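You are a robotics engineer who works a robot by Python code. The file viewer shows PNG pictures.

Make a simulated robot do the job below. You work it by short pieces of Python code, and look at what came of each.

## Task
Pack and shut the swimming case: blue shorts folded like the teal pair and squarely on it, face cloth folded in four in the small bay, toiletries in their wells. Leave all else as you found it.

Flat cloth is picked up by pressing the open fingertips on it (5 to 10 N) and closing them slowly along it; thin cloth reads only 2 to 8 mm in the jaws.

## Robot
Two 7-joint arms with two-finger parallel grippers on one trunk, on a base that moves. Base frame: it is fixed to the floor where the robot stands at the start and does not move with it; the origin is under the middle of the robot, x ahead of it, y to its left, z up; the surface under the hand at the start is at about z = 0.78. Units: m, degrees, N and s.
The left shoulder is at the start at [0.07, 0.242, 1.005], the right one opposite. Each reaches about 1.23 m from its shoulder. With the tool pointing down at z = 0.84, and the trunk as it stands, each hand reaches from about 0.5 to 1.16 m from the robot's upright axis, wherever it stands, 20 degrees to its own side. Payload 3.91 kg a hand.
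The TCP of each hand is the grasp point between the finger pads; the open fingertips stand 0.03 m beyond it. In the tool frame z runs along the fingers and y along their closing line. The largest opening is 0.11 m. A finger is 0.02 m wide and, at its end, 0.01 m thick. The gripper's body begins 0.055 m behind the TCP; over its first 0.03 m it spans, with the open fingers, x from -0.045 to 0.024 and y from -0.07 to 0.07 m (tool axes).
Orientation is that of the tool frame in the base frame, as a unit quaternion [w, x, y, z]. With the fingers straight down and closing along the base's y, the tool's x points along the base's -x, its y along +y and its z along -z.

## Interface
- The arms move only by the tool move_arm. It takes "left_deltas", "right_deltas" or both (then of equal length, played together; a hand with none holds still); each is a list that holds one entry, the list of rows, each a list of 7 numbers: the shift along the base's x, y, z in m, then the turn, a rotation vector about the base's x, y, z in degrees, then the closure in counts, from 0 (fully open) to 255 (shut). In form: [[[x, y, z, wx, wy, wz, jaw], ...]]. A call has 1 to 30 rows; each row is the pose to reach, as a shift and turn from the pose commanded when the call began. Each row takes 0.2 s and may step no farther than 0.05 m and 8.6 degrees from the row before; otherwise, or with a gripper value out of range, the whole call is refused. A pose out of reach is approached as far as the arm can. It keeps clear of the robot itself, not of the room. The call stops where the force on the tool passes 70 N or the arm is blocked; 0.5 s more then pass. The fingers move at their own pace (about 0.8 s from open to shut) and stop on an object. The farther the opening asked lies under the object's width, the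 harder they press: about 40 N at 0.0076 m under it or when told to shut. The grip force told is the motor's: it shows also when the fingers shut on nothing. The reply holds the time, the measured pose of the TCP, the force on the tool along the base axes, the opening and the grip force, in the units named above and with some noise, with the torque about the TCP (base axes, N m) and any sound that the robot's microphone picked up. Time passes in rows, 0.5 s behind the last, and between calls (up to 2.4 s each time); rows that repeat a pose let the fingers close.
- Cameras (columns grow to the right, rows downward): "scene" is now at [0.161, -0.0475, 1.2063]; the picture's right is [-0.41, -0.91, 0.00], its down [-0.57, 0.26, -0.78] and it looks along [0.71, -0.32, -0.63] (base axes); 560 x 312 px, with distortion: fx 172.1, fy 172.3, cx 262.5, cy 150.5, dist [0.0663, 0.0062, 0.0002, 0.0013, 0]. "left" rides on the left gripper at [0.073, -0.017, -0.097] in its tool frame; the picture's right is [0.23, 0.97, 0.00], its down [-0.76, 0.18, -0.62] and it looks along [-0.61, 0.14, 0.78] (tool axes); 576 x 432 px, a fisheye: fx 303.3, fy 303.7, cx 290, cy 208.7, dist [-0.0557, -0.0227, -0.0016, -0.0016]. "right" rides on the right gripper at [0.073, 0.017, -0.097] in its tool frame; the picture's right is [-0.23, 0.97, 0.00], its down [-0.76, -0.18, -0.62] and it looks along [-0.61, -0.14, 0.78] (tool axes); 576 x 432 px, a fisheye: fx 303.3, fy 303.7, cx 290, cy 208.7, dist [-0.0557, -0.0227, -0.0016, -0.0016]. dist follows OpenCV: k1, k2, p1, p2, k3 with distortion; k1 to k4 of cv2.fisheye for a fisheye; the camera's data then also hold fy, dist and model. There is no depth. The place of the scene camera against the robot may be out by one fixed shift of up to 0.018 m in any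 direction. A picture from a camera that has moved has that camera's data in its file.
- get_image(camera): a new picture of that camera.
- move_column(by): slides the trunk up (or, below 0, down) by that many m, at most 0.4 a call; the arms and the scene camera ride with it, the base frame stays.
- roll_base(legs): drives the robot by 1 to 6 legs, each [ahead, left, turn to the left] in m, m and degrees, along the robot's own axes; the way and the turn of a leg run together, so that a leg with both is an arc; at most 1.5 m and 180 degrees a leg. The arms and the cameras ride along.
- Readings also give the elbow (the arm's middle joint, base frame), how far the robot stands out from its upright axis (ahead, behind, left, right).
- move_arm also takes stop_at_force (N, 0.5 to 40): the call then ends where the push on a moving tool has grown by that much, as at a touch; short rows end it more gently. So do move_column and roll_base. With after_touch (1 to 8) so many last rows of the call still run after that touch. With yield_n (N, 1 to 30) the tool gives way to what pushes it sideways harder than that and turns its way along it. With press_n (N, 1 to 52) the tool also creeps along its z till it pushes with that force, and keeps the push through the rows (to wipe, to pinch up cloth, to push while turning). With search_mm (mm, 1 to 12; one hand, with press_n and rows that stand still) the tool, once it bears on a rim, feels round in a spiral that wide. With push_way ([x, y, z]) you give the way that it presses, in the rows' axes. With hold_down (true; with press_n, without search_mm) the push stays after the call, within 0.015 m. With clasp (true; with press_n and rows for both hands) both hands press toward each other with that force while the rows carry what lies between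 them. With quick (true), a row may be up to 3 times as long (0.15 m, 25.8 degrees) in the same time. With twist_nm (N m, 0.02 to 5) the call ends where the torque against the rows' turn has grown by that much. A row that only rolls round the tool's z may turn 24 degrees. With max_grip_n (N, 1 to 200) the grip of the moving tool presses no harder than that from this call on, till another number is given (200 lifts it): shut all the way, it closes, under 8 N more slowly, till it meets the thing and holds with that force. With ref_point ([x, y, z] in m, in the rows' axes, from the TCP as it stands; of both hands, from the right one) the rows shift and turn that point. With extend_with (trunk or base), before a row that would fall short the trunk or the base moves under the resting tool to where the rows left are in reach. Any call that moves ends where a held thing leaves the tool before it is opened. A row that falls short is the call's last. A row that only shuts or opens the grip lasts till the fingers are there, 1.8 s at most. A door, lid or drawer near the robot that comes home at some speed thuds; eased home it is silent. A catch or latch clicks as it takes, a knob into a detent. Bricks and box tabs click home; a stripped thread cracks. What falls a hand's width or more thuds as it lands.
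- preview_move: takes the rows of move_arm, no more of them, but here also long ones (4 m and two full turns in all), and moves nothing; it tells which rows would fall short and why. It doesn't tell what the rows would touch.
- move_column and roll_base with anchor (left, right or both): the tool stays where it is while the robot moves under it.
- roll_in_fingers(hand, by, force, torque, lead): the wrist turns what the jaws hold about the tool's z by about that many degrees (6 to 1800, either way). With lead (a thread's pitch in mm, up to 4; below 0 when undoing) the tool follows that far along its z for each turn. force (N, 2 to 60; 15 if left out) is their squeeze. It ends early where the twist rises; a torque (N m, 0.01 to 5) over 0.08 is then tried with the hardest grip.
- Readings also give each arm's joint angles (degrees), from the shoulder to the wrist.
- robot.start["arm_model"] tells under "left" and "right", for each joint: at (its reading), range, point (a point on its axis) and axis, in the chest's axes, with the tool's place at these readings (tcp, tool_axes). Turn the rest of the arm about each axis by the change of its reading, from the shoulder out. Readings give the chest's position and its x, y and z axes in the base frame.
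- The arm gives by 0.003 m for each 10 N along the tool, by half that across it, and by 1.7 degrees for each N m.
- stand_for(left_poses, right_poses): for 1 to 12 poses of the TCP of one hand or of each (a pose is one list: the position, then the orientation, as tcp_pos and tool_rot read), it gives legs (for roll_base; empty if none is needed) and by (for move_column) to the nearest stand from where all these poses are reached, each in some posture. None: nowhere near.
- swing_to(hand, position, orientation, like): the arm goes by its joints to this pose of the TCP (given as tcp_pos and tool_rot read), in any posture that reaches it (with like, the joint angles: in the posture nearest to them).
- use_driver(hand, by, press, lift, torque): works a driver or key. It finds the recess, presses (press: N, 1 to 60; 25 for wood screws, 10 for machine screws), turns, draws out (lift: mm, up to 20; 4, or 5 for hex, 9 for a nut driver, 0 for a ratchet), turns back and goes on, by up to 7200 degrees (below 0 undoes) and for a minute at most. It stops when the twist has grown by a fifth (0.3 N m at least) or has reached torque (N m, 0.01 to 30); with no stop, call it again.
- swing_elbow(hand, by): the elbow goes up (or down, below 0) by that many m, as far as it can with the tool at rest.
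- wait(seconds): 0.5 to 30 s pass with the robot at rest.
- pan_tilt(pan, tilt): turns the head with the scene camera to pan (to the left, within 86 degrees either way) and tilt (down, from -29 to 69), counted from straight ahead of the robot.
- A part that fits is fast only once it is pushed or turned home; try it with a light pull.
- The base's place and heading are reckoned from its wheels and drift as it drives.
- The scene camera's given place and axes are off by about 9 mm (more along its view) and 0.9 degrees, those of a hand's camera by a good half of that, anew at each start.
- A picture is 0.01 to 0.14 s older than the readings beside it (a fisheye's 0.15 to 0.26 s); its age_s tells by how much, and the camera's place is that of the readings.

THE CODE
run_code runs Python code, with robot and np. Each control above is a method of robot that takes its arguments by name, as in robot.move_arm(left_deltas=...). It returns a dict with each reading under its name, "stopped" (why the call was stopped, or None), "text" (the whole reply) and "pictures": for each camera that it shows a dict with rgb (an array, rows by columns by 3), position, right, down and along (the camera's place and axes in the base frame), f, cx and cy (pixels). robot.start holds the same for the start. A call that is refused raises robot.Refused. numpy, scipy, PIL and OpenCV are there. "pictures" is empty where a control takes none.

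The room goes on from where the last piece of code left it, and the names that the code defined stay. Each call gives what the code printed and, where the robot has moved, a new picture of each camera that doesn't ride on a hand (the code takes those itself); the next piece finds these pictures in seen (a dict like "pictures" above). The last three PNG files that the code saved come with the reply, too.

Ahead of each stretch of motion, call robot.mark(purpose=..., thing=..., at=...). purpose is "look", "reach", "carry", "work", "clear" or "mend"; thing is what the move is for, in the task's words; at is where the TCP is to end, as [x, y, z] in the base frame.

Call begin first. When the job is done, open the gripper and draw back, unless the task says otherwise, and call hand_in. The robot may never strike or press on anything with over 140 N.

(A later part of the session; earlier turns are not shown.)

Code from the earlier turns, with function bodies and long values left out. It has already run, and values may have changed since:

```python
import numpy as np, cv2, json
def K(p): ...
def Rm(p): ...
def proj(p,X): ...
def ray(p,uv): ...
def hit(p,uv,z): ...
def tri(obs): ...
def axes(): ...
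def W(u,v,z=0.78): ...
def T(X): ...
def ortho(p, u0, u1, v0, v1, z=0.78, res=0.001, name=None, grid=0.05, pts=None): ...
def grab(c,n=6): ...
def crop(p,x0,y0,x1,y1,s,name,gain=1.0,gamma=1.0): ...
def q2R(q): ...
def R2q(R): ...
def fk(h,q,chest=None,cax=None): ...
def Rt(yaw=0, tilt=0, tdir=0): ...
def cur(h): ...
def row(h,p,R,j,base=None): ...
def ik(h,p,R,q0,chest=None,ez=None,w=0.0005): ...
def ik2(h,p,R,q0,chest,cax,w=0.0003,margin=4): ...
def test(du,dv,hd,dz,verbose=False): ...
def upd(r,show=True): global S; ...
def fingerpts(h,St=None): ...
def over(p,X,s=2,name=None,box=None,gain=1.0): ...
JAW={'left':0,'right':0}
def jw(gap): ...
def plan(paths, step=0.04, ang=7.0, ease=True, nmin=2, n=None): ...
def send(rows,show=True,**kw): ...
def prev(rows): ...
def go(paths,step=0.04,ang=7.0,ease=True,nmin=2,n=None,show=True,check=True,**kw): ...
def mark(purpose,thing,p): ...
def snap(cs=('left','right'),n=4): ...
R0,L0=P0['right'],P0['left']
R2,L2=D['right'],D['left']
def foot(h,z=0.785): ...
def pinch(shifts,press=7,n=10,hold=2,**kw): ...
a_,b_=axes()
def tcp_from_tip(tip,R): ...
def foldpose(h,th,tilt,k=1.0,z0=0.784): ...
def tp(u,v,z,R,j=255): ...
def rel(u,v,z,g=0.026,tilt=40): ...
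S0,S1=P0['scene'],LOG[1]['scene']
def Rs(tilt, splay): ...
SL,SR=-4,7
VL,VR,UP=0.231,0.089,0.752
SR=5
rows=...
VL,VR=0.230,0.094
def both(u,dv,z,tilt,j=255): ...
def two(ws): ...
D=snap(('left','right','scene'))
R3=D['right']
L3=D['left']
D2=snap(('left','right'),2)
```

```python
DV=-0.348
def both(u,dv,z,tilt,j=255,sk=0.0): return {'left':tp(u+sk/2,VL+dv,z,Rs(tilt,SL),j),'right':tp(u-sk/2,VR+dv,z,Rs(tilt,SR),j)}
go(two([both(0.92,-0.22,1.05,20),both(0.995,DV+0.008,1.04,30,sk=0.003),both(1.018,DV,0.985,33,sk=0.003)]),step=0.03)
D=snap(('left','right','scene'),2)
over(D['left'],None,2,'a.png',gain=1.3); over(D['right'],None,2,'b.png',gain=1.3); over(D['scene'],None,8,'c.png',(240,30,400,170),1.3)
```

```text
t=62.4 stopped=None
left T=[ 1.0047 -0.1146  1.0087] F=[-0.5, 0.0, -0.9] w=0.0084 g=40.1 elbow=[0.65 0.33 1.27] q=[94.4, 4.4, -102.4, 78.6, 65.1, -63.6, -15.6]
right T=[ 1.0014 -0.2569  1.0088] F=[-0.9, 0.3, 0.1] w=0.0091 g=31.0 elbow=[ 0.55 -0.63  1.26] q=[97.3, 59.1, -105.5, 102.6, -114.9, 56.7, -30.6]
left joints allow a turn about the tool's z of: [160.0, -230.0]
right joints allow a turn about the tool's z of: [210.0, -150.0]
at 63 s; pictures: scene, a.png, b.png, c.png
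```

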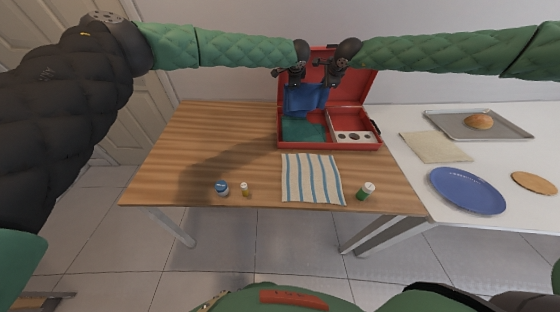

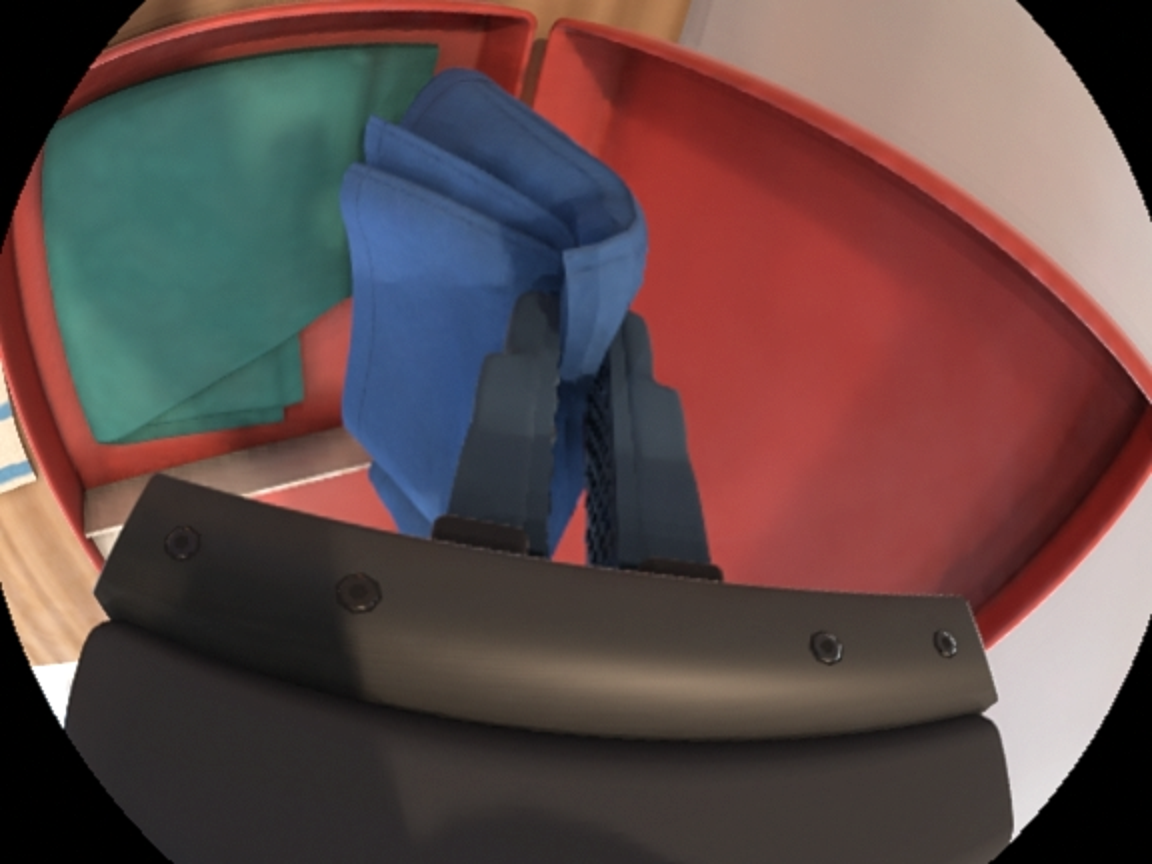

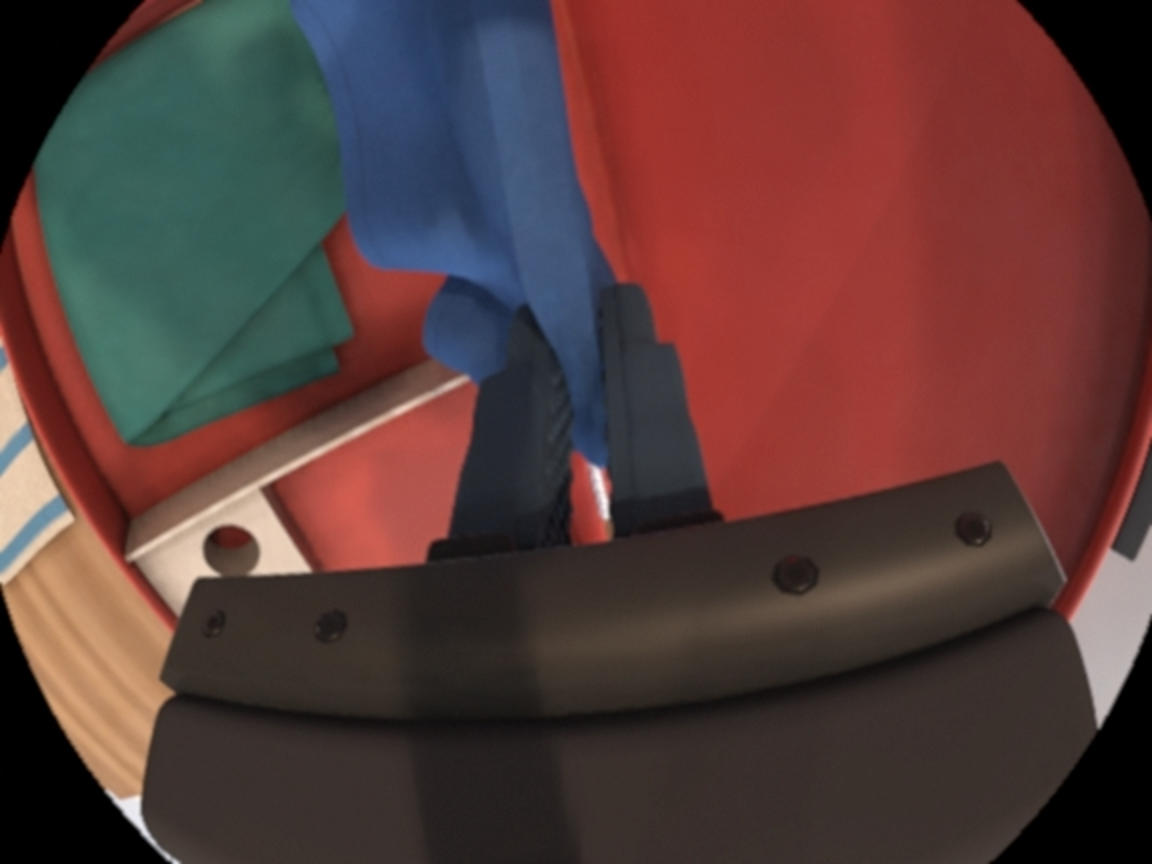

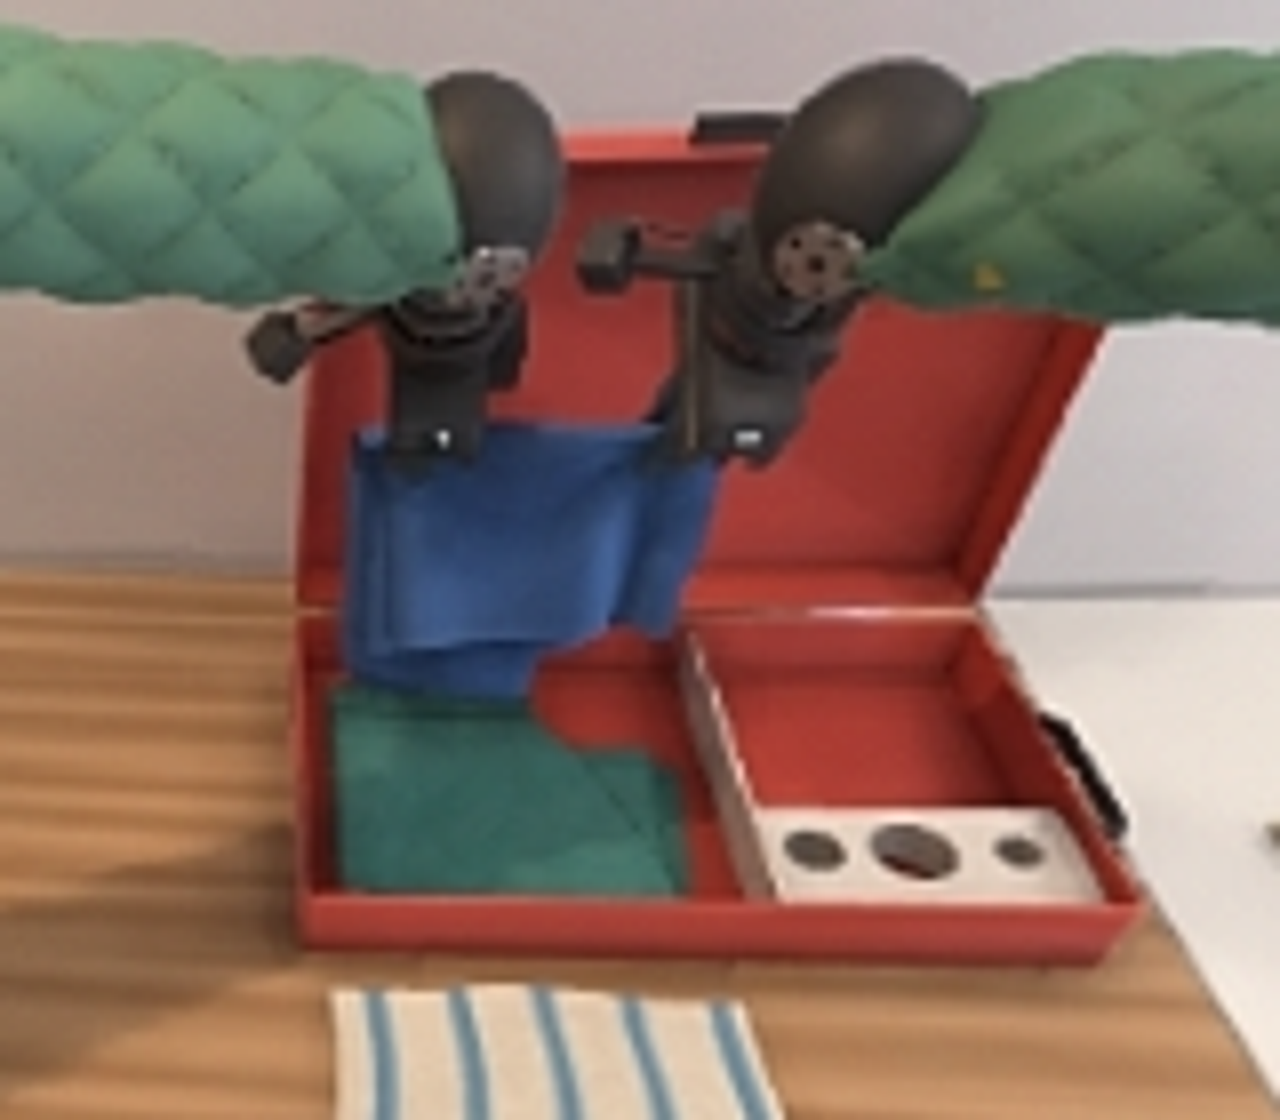

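```python
L4,R4=D['left'],D['right']
print('hems',T(hit(L4,[(175,83),(186,59),(172,208)],0.875)))
print('waist',T(hit(L4,[(222,35),(205,58)],0.807)))
print('tri hem bulge',[ (T(X),e) for X,e in [tri([(L4,(173,213)),(R4,(183,130))])]])
print('hem right',T(hit(R4,[(212,165),(183,130)],0.875)))
ortho(L4,0.76,1.16,-0.4,0.0,z=0.795,res=0.0005,name='a.png',grid=0.02)
ortho(R4,0.76,1.16,-0.4,0.0,z=0.795,res=0.0005,name='b.png',grid=0.02)
```

```text
hems [[ 0.9884 -0.1111  0.875 ]
 [ 0.9949 -0.0929  0.875 ]
 [ 0.9868 -0.2333  0.875 ]]
waist [[ 1.0463 -0.0885  0.807 ]
 [ 1.0328 -0.1127  0.807 ]]
tri hem bulge [(array([ 0.9887, -0.2406,  0.8745]), [0.0011, 0.0011])]
hem right [[ 1.0021 -0.2775  0.875 ]
 [ 0.9898 -0.2404  0.875 ]]
at 63 s; pictures: a.png, b.png
```

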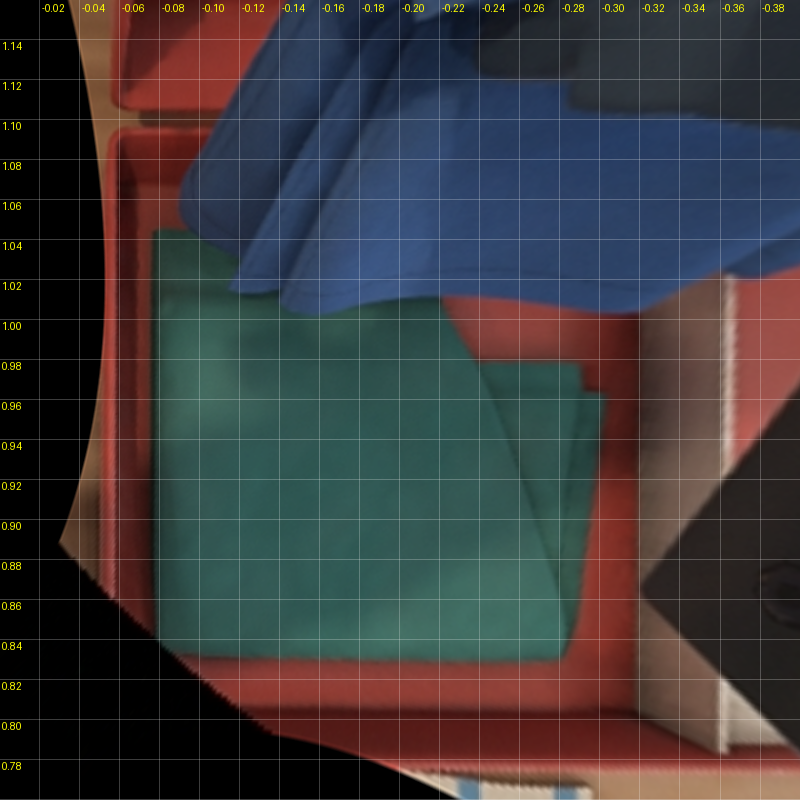

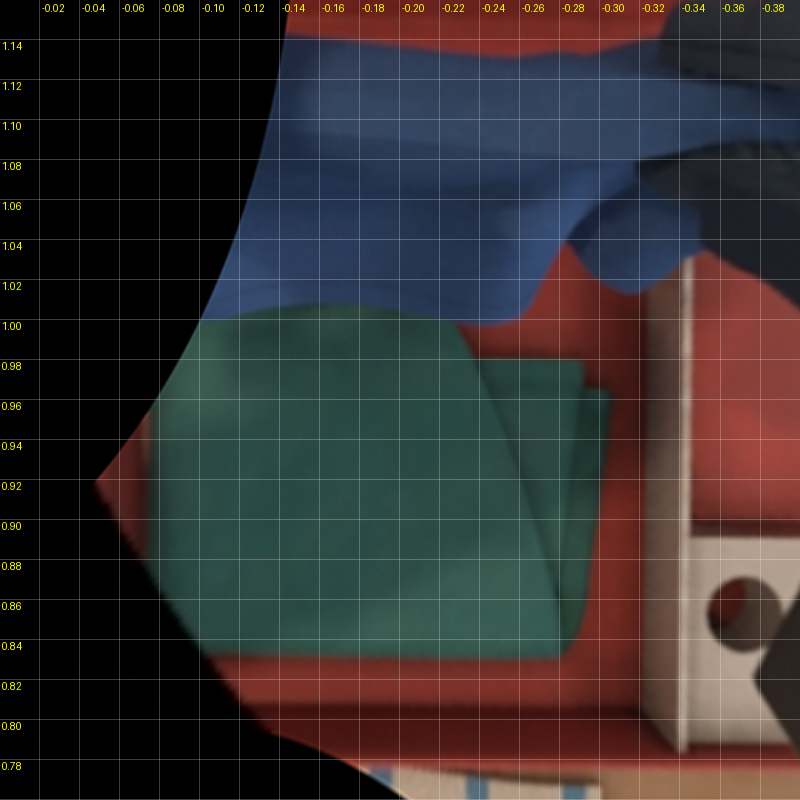

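```python
DV=-0.345
go(two([both(1.012,DV,0.955,34,sk=0.002),both(0.997,DV,0.915,35,sk=0.002),both(0.96,DV,0.90,35,sk=0.002),both(0.92,DV,0.885,35,sk=0.002)]),step=0.02)
D=snap(('left','right','scene'),2)
over(D['left'],None,2,'a.png',gain=1.4); over(D['right'],None,2,'b.png',gain=1.4); over(D['scene'],None,8,'c.png',(240,30,400,170),1.3)
```

```text
t=65.9 stopped=None
left T=[ 0.903  -0.1136  0.9117] F=[0.0, 0.0, -0.6] w=0.0084 g=40.3 elbow=[0.64 0.36 1.23] q=[90.0, 7.3, -107.6, 92.6, 51.4, -64.4, 0.6]
right T=[ 0.9016 -0.2557  0.913 ] F=[0.3, -0.5, -0.6] w=0.0091 g=30.7 elbow=[ 0.51 -0.66  1.23] q=[90.5, 64.3, -109.2, 114.7, -131.9, 53.9, -16.3]
left joints allow a turn about the tool's z of: [200.0, -230.0]
right joints allow a turn about the tool's z of: [200.0, -170.0]
at 66 s; pictures: scene, a.png, b.png, c.png
```

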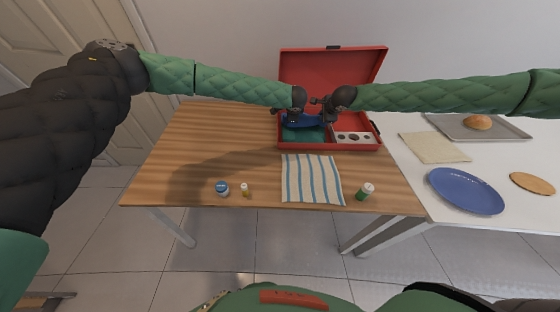

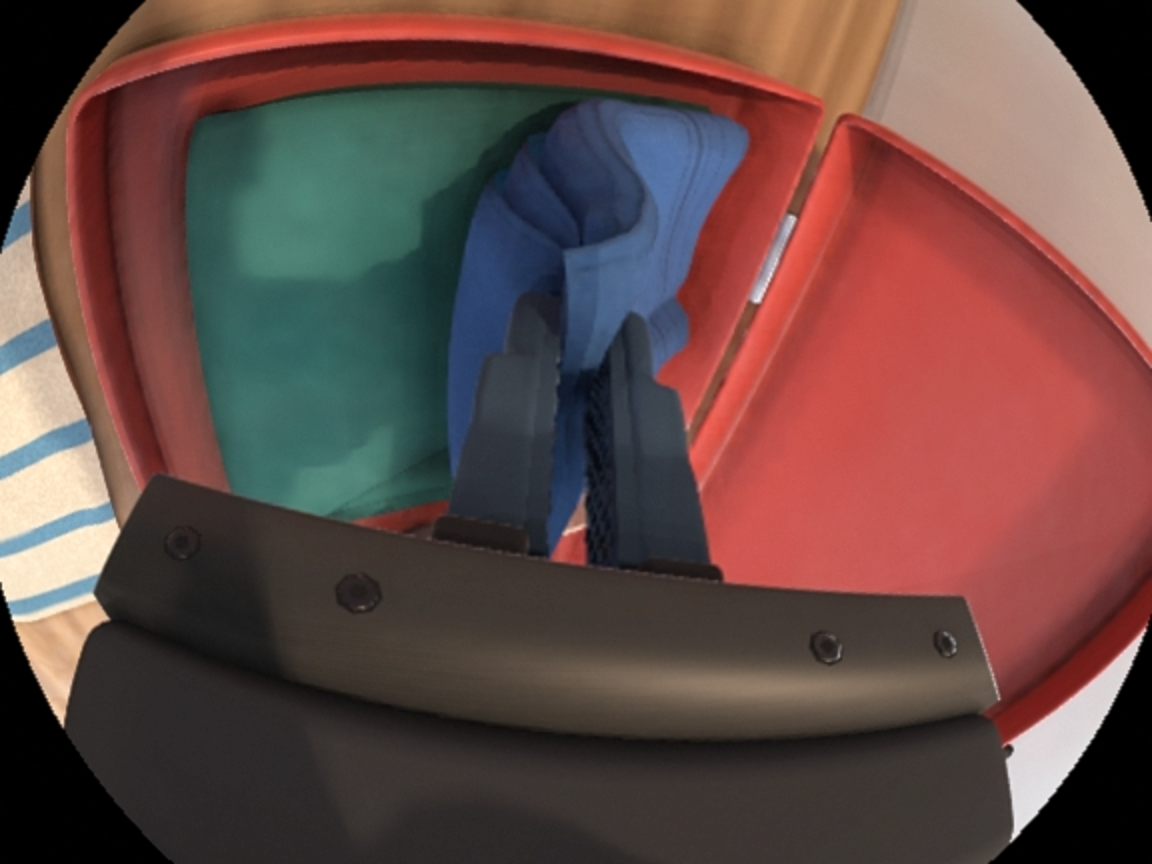

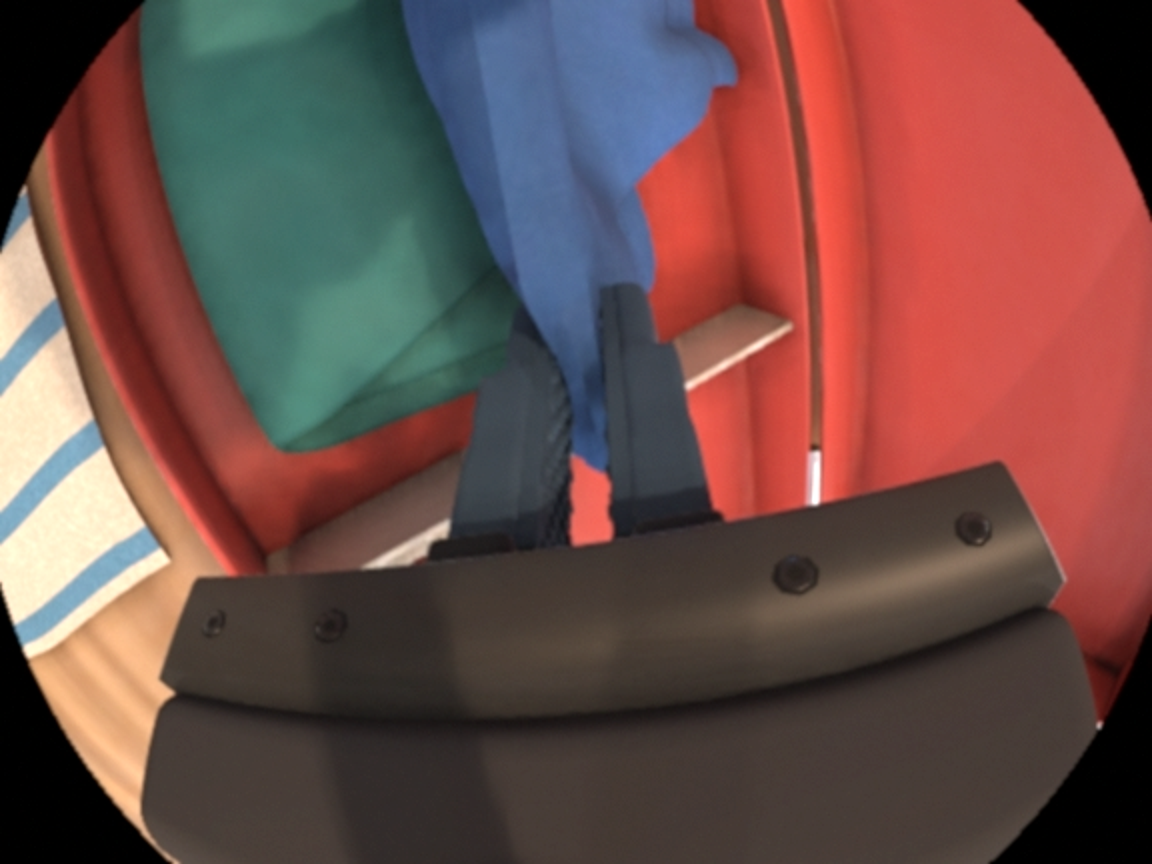

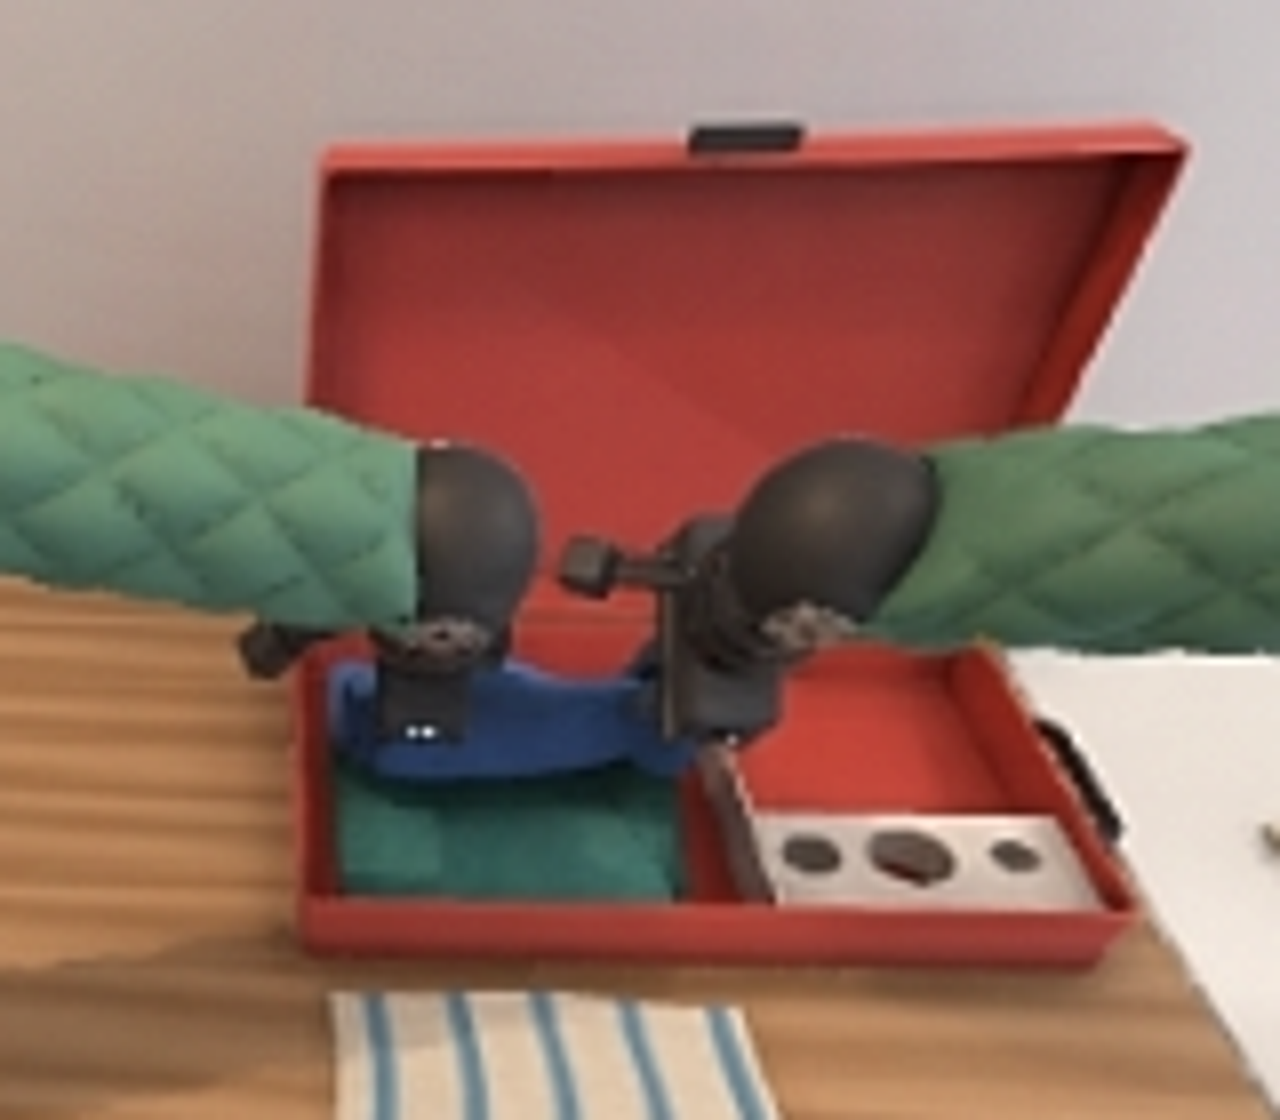

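```python
DV=-0.344
go(two([both(0.888,DV,0.865,37,sk=0.002),both(0.866,DV,0.84,39,sk=0.002),both(0.861,DV,0.82,40,sk=0.002)]),step=0.02)
D=snap(('left','right','scene'),2)
over(D['left'],None,2,'a.png',gain=1.4); over(D['right'],None,2,'b.png',gain=1.4); ortho(D['left'],0.76,1.12,-0.36,0.0,z=0.803,res=0.0005,name='c.png',grid=0.02,pts=foot('left'))
```

```text
t=67.6 stopped=None
left T=[ 0.8425 -0.1118  0.8432] F=[0.5, -0.1, 0.1] w=0.0083 g=40.0 elbow=[0.64 0.37 1.18] q=[85.0, 7.7, -111.8, 98.8, 37.0, -67.2, 11.6]
right T=[ 0.8406 -0.2498  0.8412] F=[0.3, -0.2, 0.8] w=0.009 g=30.7 elbow=[ 0.49 -0.67  1.19] q=[80.6, 65.9, -109.3, 120.1, -152.7, 53.8, -2.9]
left joints allow a turn about the tool's z of: [220.0, -230.0]
right joints allow a turn about the tool's z of: [240.0, -190.0]
at 68 s; pictures: scene, a.png, b.png, c.png
```

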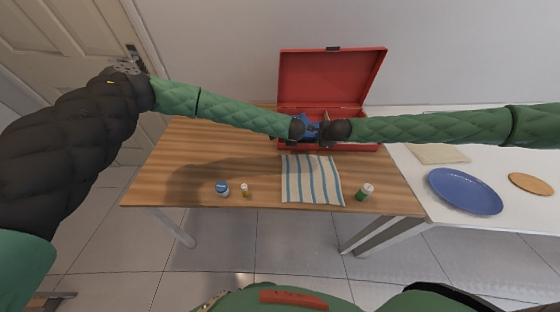

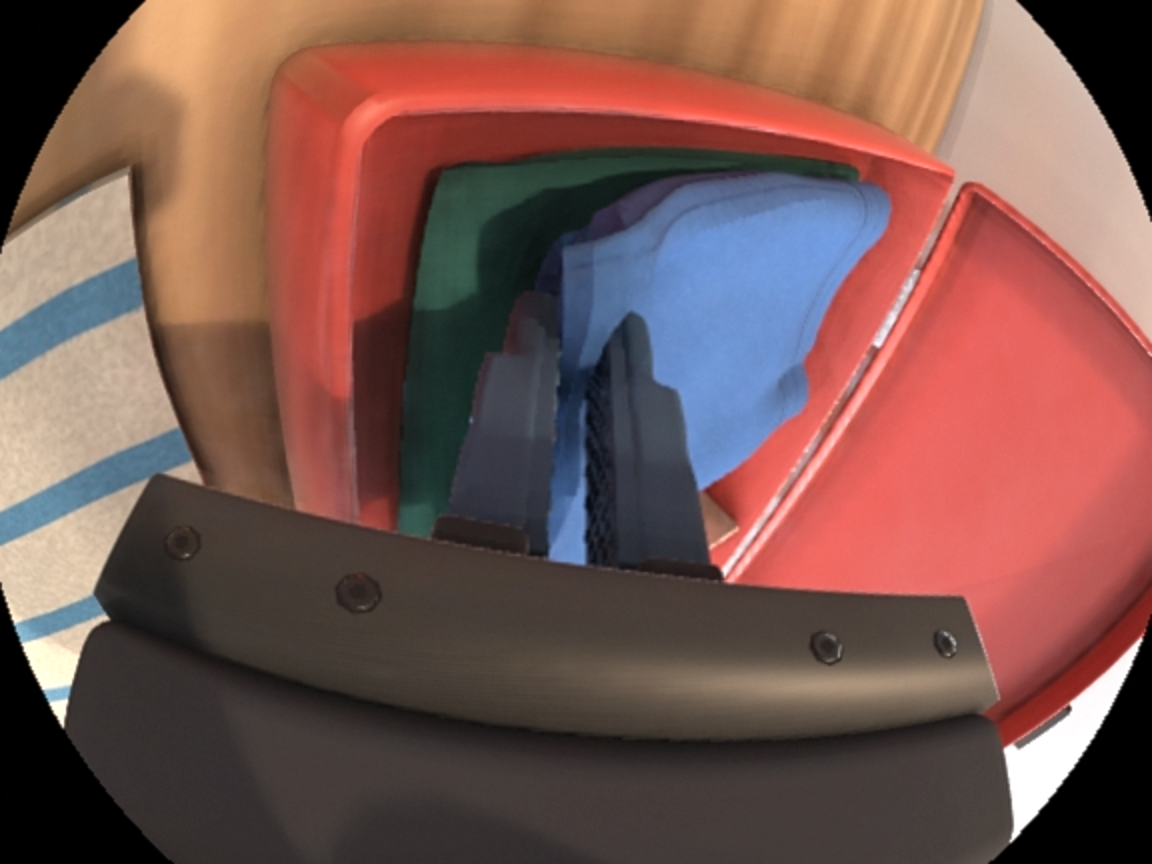

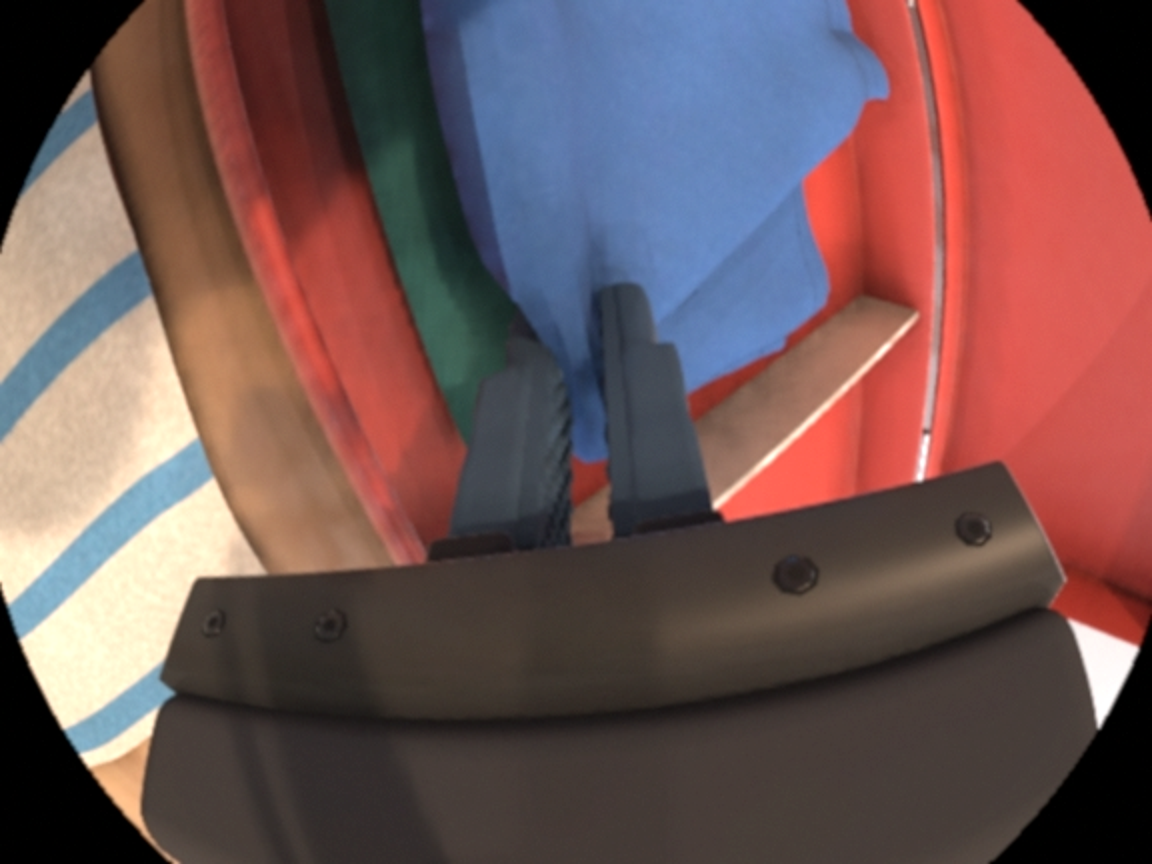

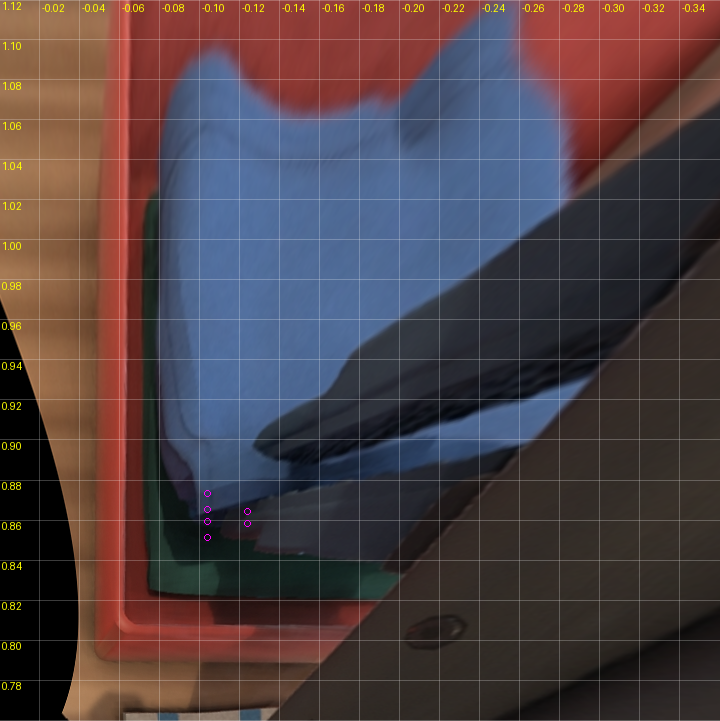

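```python
L5,R5=D['left'],D['right']
X,e=tri([(L5,(402,203)),(R5,(441,48))]);print(T(X),e)
for z in (0.80,0.81,0.82): print(z,T(hit(L5,[(443,103),(411,160)],z)),T(hit(R5,[(412,150),(393,172),(424,5)],z)))
print(T(hit(L5,[(428,85),(221,85)],0.793)))
```

```text
[ 1.0526 -0.2115  0.8204] [0.0021, 0.0021]
0.8 [[ 1.0893 -0.0948  0.8   ]
 [ 1.075  -0.1713  0.8   ]] [[ 1.0061 -0.3043  0.8   ]
 [ 0.9722 -0.3113  0.8   ]
 [ 1.0716 -0.1669  0.8   ]]
0.81 [[ 1.0576 -0.0885  0.81  ]
 [ 1.0448 -0.1576  0.81  ]] [[ 0.9895 -0.2953  0.81  ]
 [ 0.9582 -0.3017  0.81  ]
 [ 1.0501 -0.1682  0.81  ]]
0.82 [[ 1.026  -0.0823  0.82  ]
 [ 1.0146 -0.1438  0.82  ]] [[ 0.973  -0.2863  0.82  ]
 [ 0.9442 -0.2922  0.82  ]
 [ 1.0286 -0.1696  0.82  ]]
[[ 1.0438 -0.0782  0.793 ]
 [ 0.8317 -0.0791  0.793 ]]
at 68 s; pictures: none, as the robot has not moved
```

```python
mark('clear','blue shorts',W(0.72,-0.11,0.93))
def relpose(u,z,g,tilt=40):
    o=(g-0.009)/2; return both(u+o*np.cos(np.radians(tilt)),DV,z+o*np.sin(np.radians(tilt)),tilt,jw(g) if g>0.0095 else 255,sk=0.002)
ws=[relpose(0.857,0.819,0.009),relpose(0.856,0.819,0.009),relpose(0.856,0.819,0.02),relpose(0.856,0.819,0.03),relpose(0.856,0.819,0.03)]
r1={h:[row(h,*w[h]) for w in ws] for h in('left','right')}
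JAW['left']=JAW['right']=jw(0.03)
e=relpose(0.827,0.855,0.03)
r2=plan({'left':[e['left'],tp(0.80,-0.112,0.90,Rs(32,-2),jw(0.04)),tp(0.72,-0.108,0.91,Rs(14,0),jw(0.05))],
         'right':[e['right'],tp(0.80,-0.256,0.90,Rs(32,3),jw(0.04)),tp(0.72,-0.268,0.91,Rs(14,0),jw(0.05))]},step=0.025)
# skip rows that lie before the release pose
rows={h:r1[h]+r2[h][1:] for h in r1}
t=prev(rows);print(len(rows['left']),t); assert 'every row is in reach' in t
print(np.array(rows['left'])[:,:3]@np.array([a_,b_,[0,0,1]]).T)
```

```text
13 every row is in reach
[[-0.0037 -0.0001 -0.0013]
 [-0.0047 -0.0001 -0.0013]
 [-0.0005 -0.0001  0.0023]
 [ 0.0033 -0.0001  0.0055]
 [ 0.0033 -0.0001  0.0055]
 [-0.0158 -0.0002  0.0268]
 [-0.0274 -0.0001  0.0439]
 [-0.0406  0.0002  0.0648]
 [-0.0562  0.0008  0.0811]
 [-0.0746  0.0014  0.088 ]
 [-0.0945  0.0022  0.0928]
 [-0.1136  0.0031  0.0953]
 [-0.1298  0.0038  0.0959]]
at 68 s; pictures: scene
```

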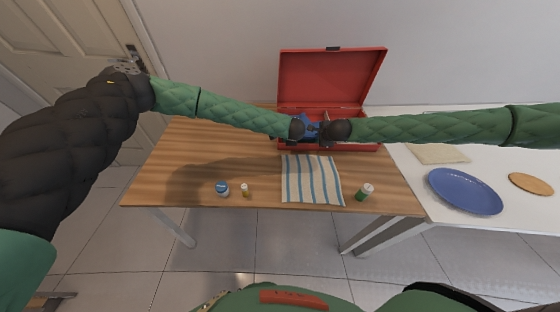

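```python
send(rows)
D=snap(('left','right','scene'),4)
over(D['left'],None,2,'a.png',gain=1.3); over(D['right'],None,2,'b.png',gain=1.3); over(D['scene'],None,8,'c.png',(240,70,400,215),1.3)
```

```text
t=70.7 stopped=None
left T=[ 0.7138 -0.1077  0.9395] F=[-0.4, -0.4, 0.4] w=0.0493 g=0.1 elbow=[0.64 0.39 1.23] q=[90.6, 10.2, -102.7, 110.0, 71.5, -78.4, 4.8]
right T=[ 0.7102 -0.2695  0.9395] F=[0.7, -0.8, -0.2] w=0.0501 g=0.1 elbow=[ 0.44 -0.7   1.24] q=[94.1, 72.9, -109.0, 132.4, -113.4, 73.3, -18.2]
left joints allow a turn about the tool's z of: [180.0, -190.0]
right joints allow a turn about the tool's z of: [190.0, -150.0]
at 71 s; pictures: scene, a.png, b.png, c.png
```

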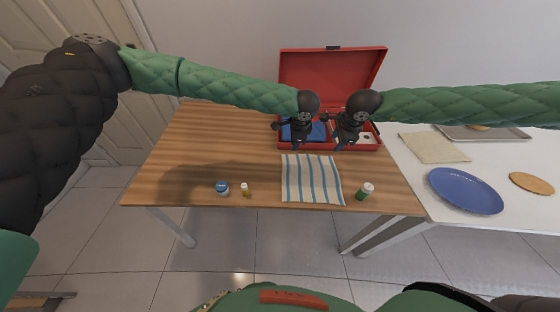

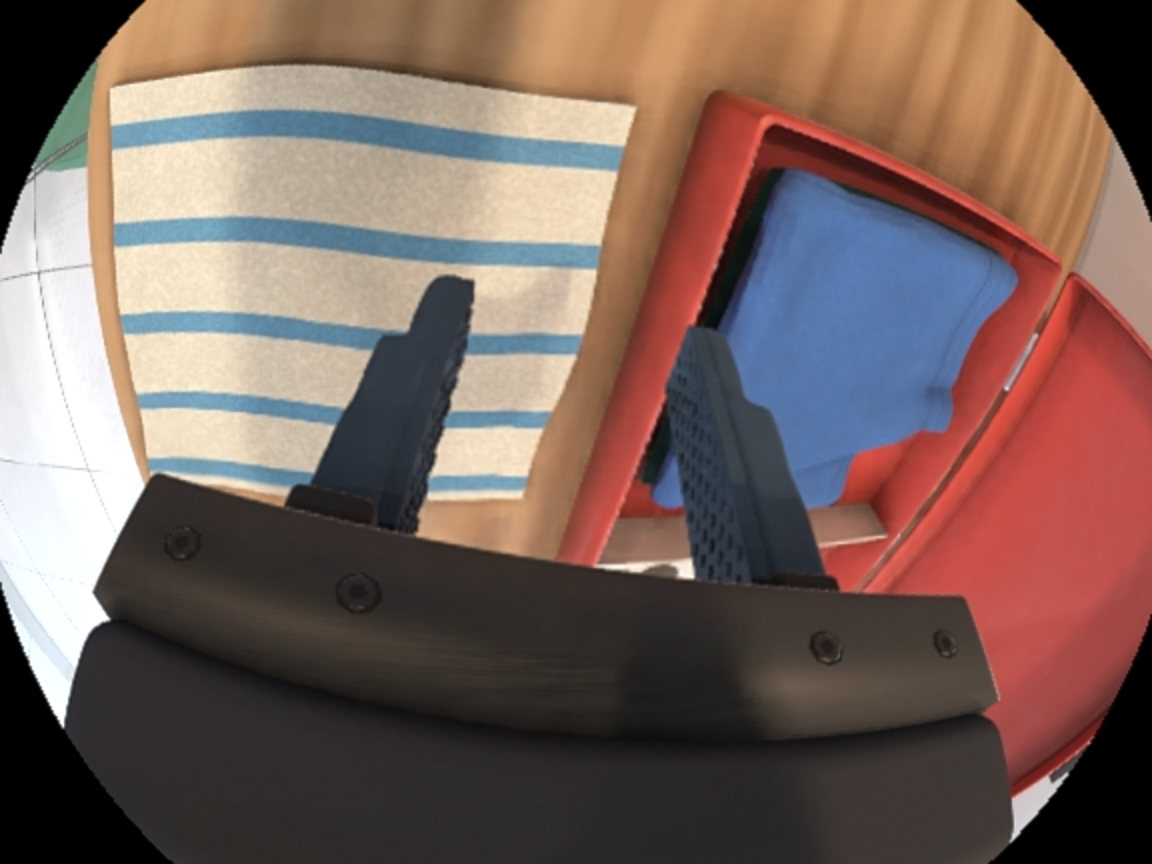

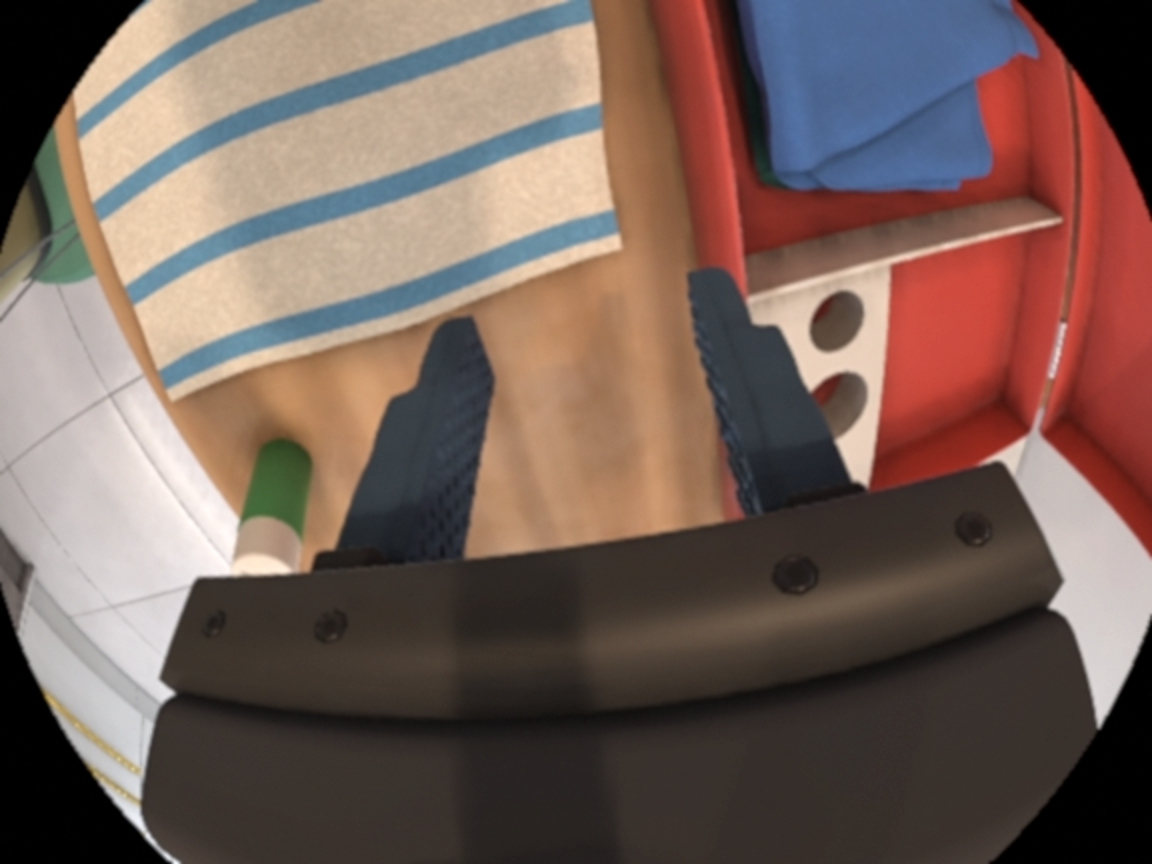

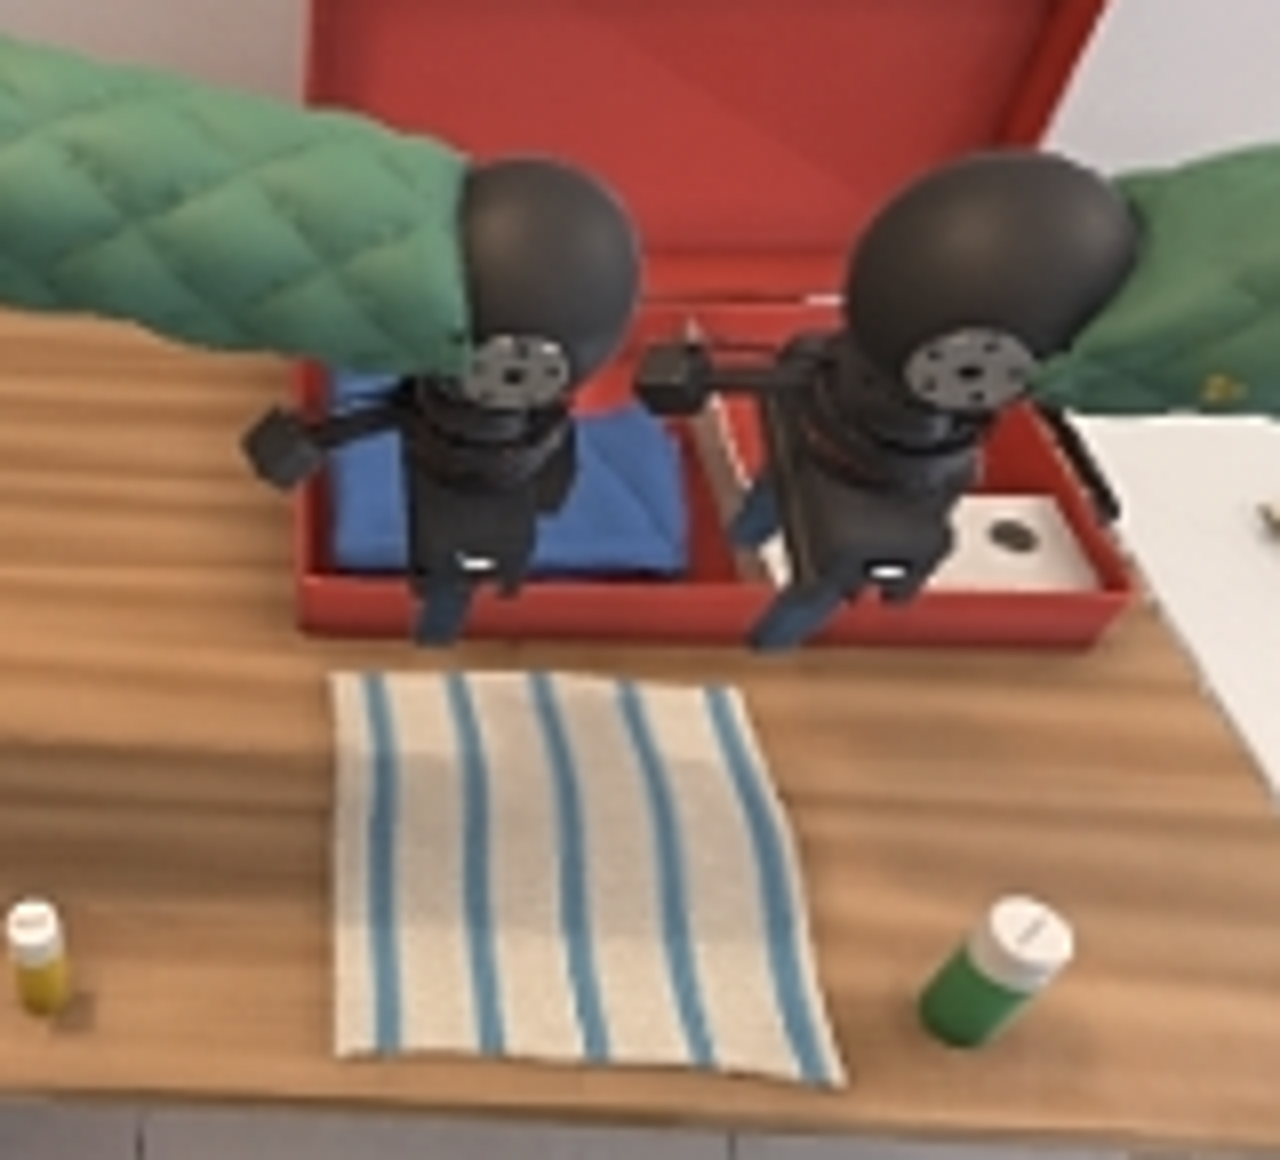

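```python
L6,R6=D['left'],D['right']
print('cloth L',T(hit(L6,[(55,43),(318,52.5),(261,248)],0.783)))
print('cloth R',T(hit(R6,[(86,200),(311,124)],0.783)))
print('green base',T(hit(R6,[(142,230)],0.782)))
X,e=tri([(R6,(132,286)),(D['scene'],(240+1031/8-.5,70+933/8-.5)),(S0,(1168/3-.5,463/3-.5))]);print('green top',T(X),e)
ortho(L6,0.48,1.1,-0.42,0.02,z=0.783,res=0.0007,name='a.png',grid=0.02)
ortho(R6,0.48,1.1,-0.58,-0.12,z=0.783,res=0.0007,name='b.png',grid=0.02)
ortho(L6,0.76,1.12,-0.36,0.0,z=0.808,res=0.0005,name='c.png',grid=0.02,pts=[(1.043,-0.077),(0.831,-0.078),(0.829,-0.283),(1.043,-0.22)])
```

```text
cloth L [[ 0.5241 -0.0583  0.783 ]
 [ 0.7667 -0.0675  0.783 ]
 [ 0.7595 -0.3065  0.783 ]]
cloth R [[ 0.5186 -0.2958  0.783 ]
 [ 0.7609 -0.3073  0.783 ]]
green base [[ 0.5603 -0.3562  0.782 ]]
green top [ 0.5681 -0.3506  0.8712] [0.0015, 0.0023, 0.0008]
at 71 s; pictures: a.png, b.png, c.png
```

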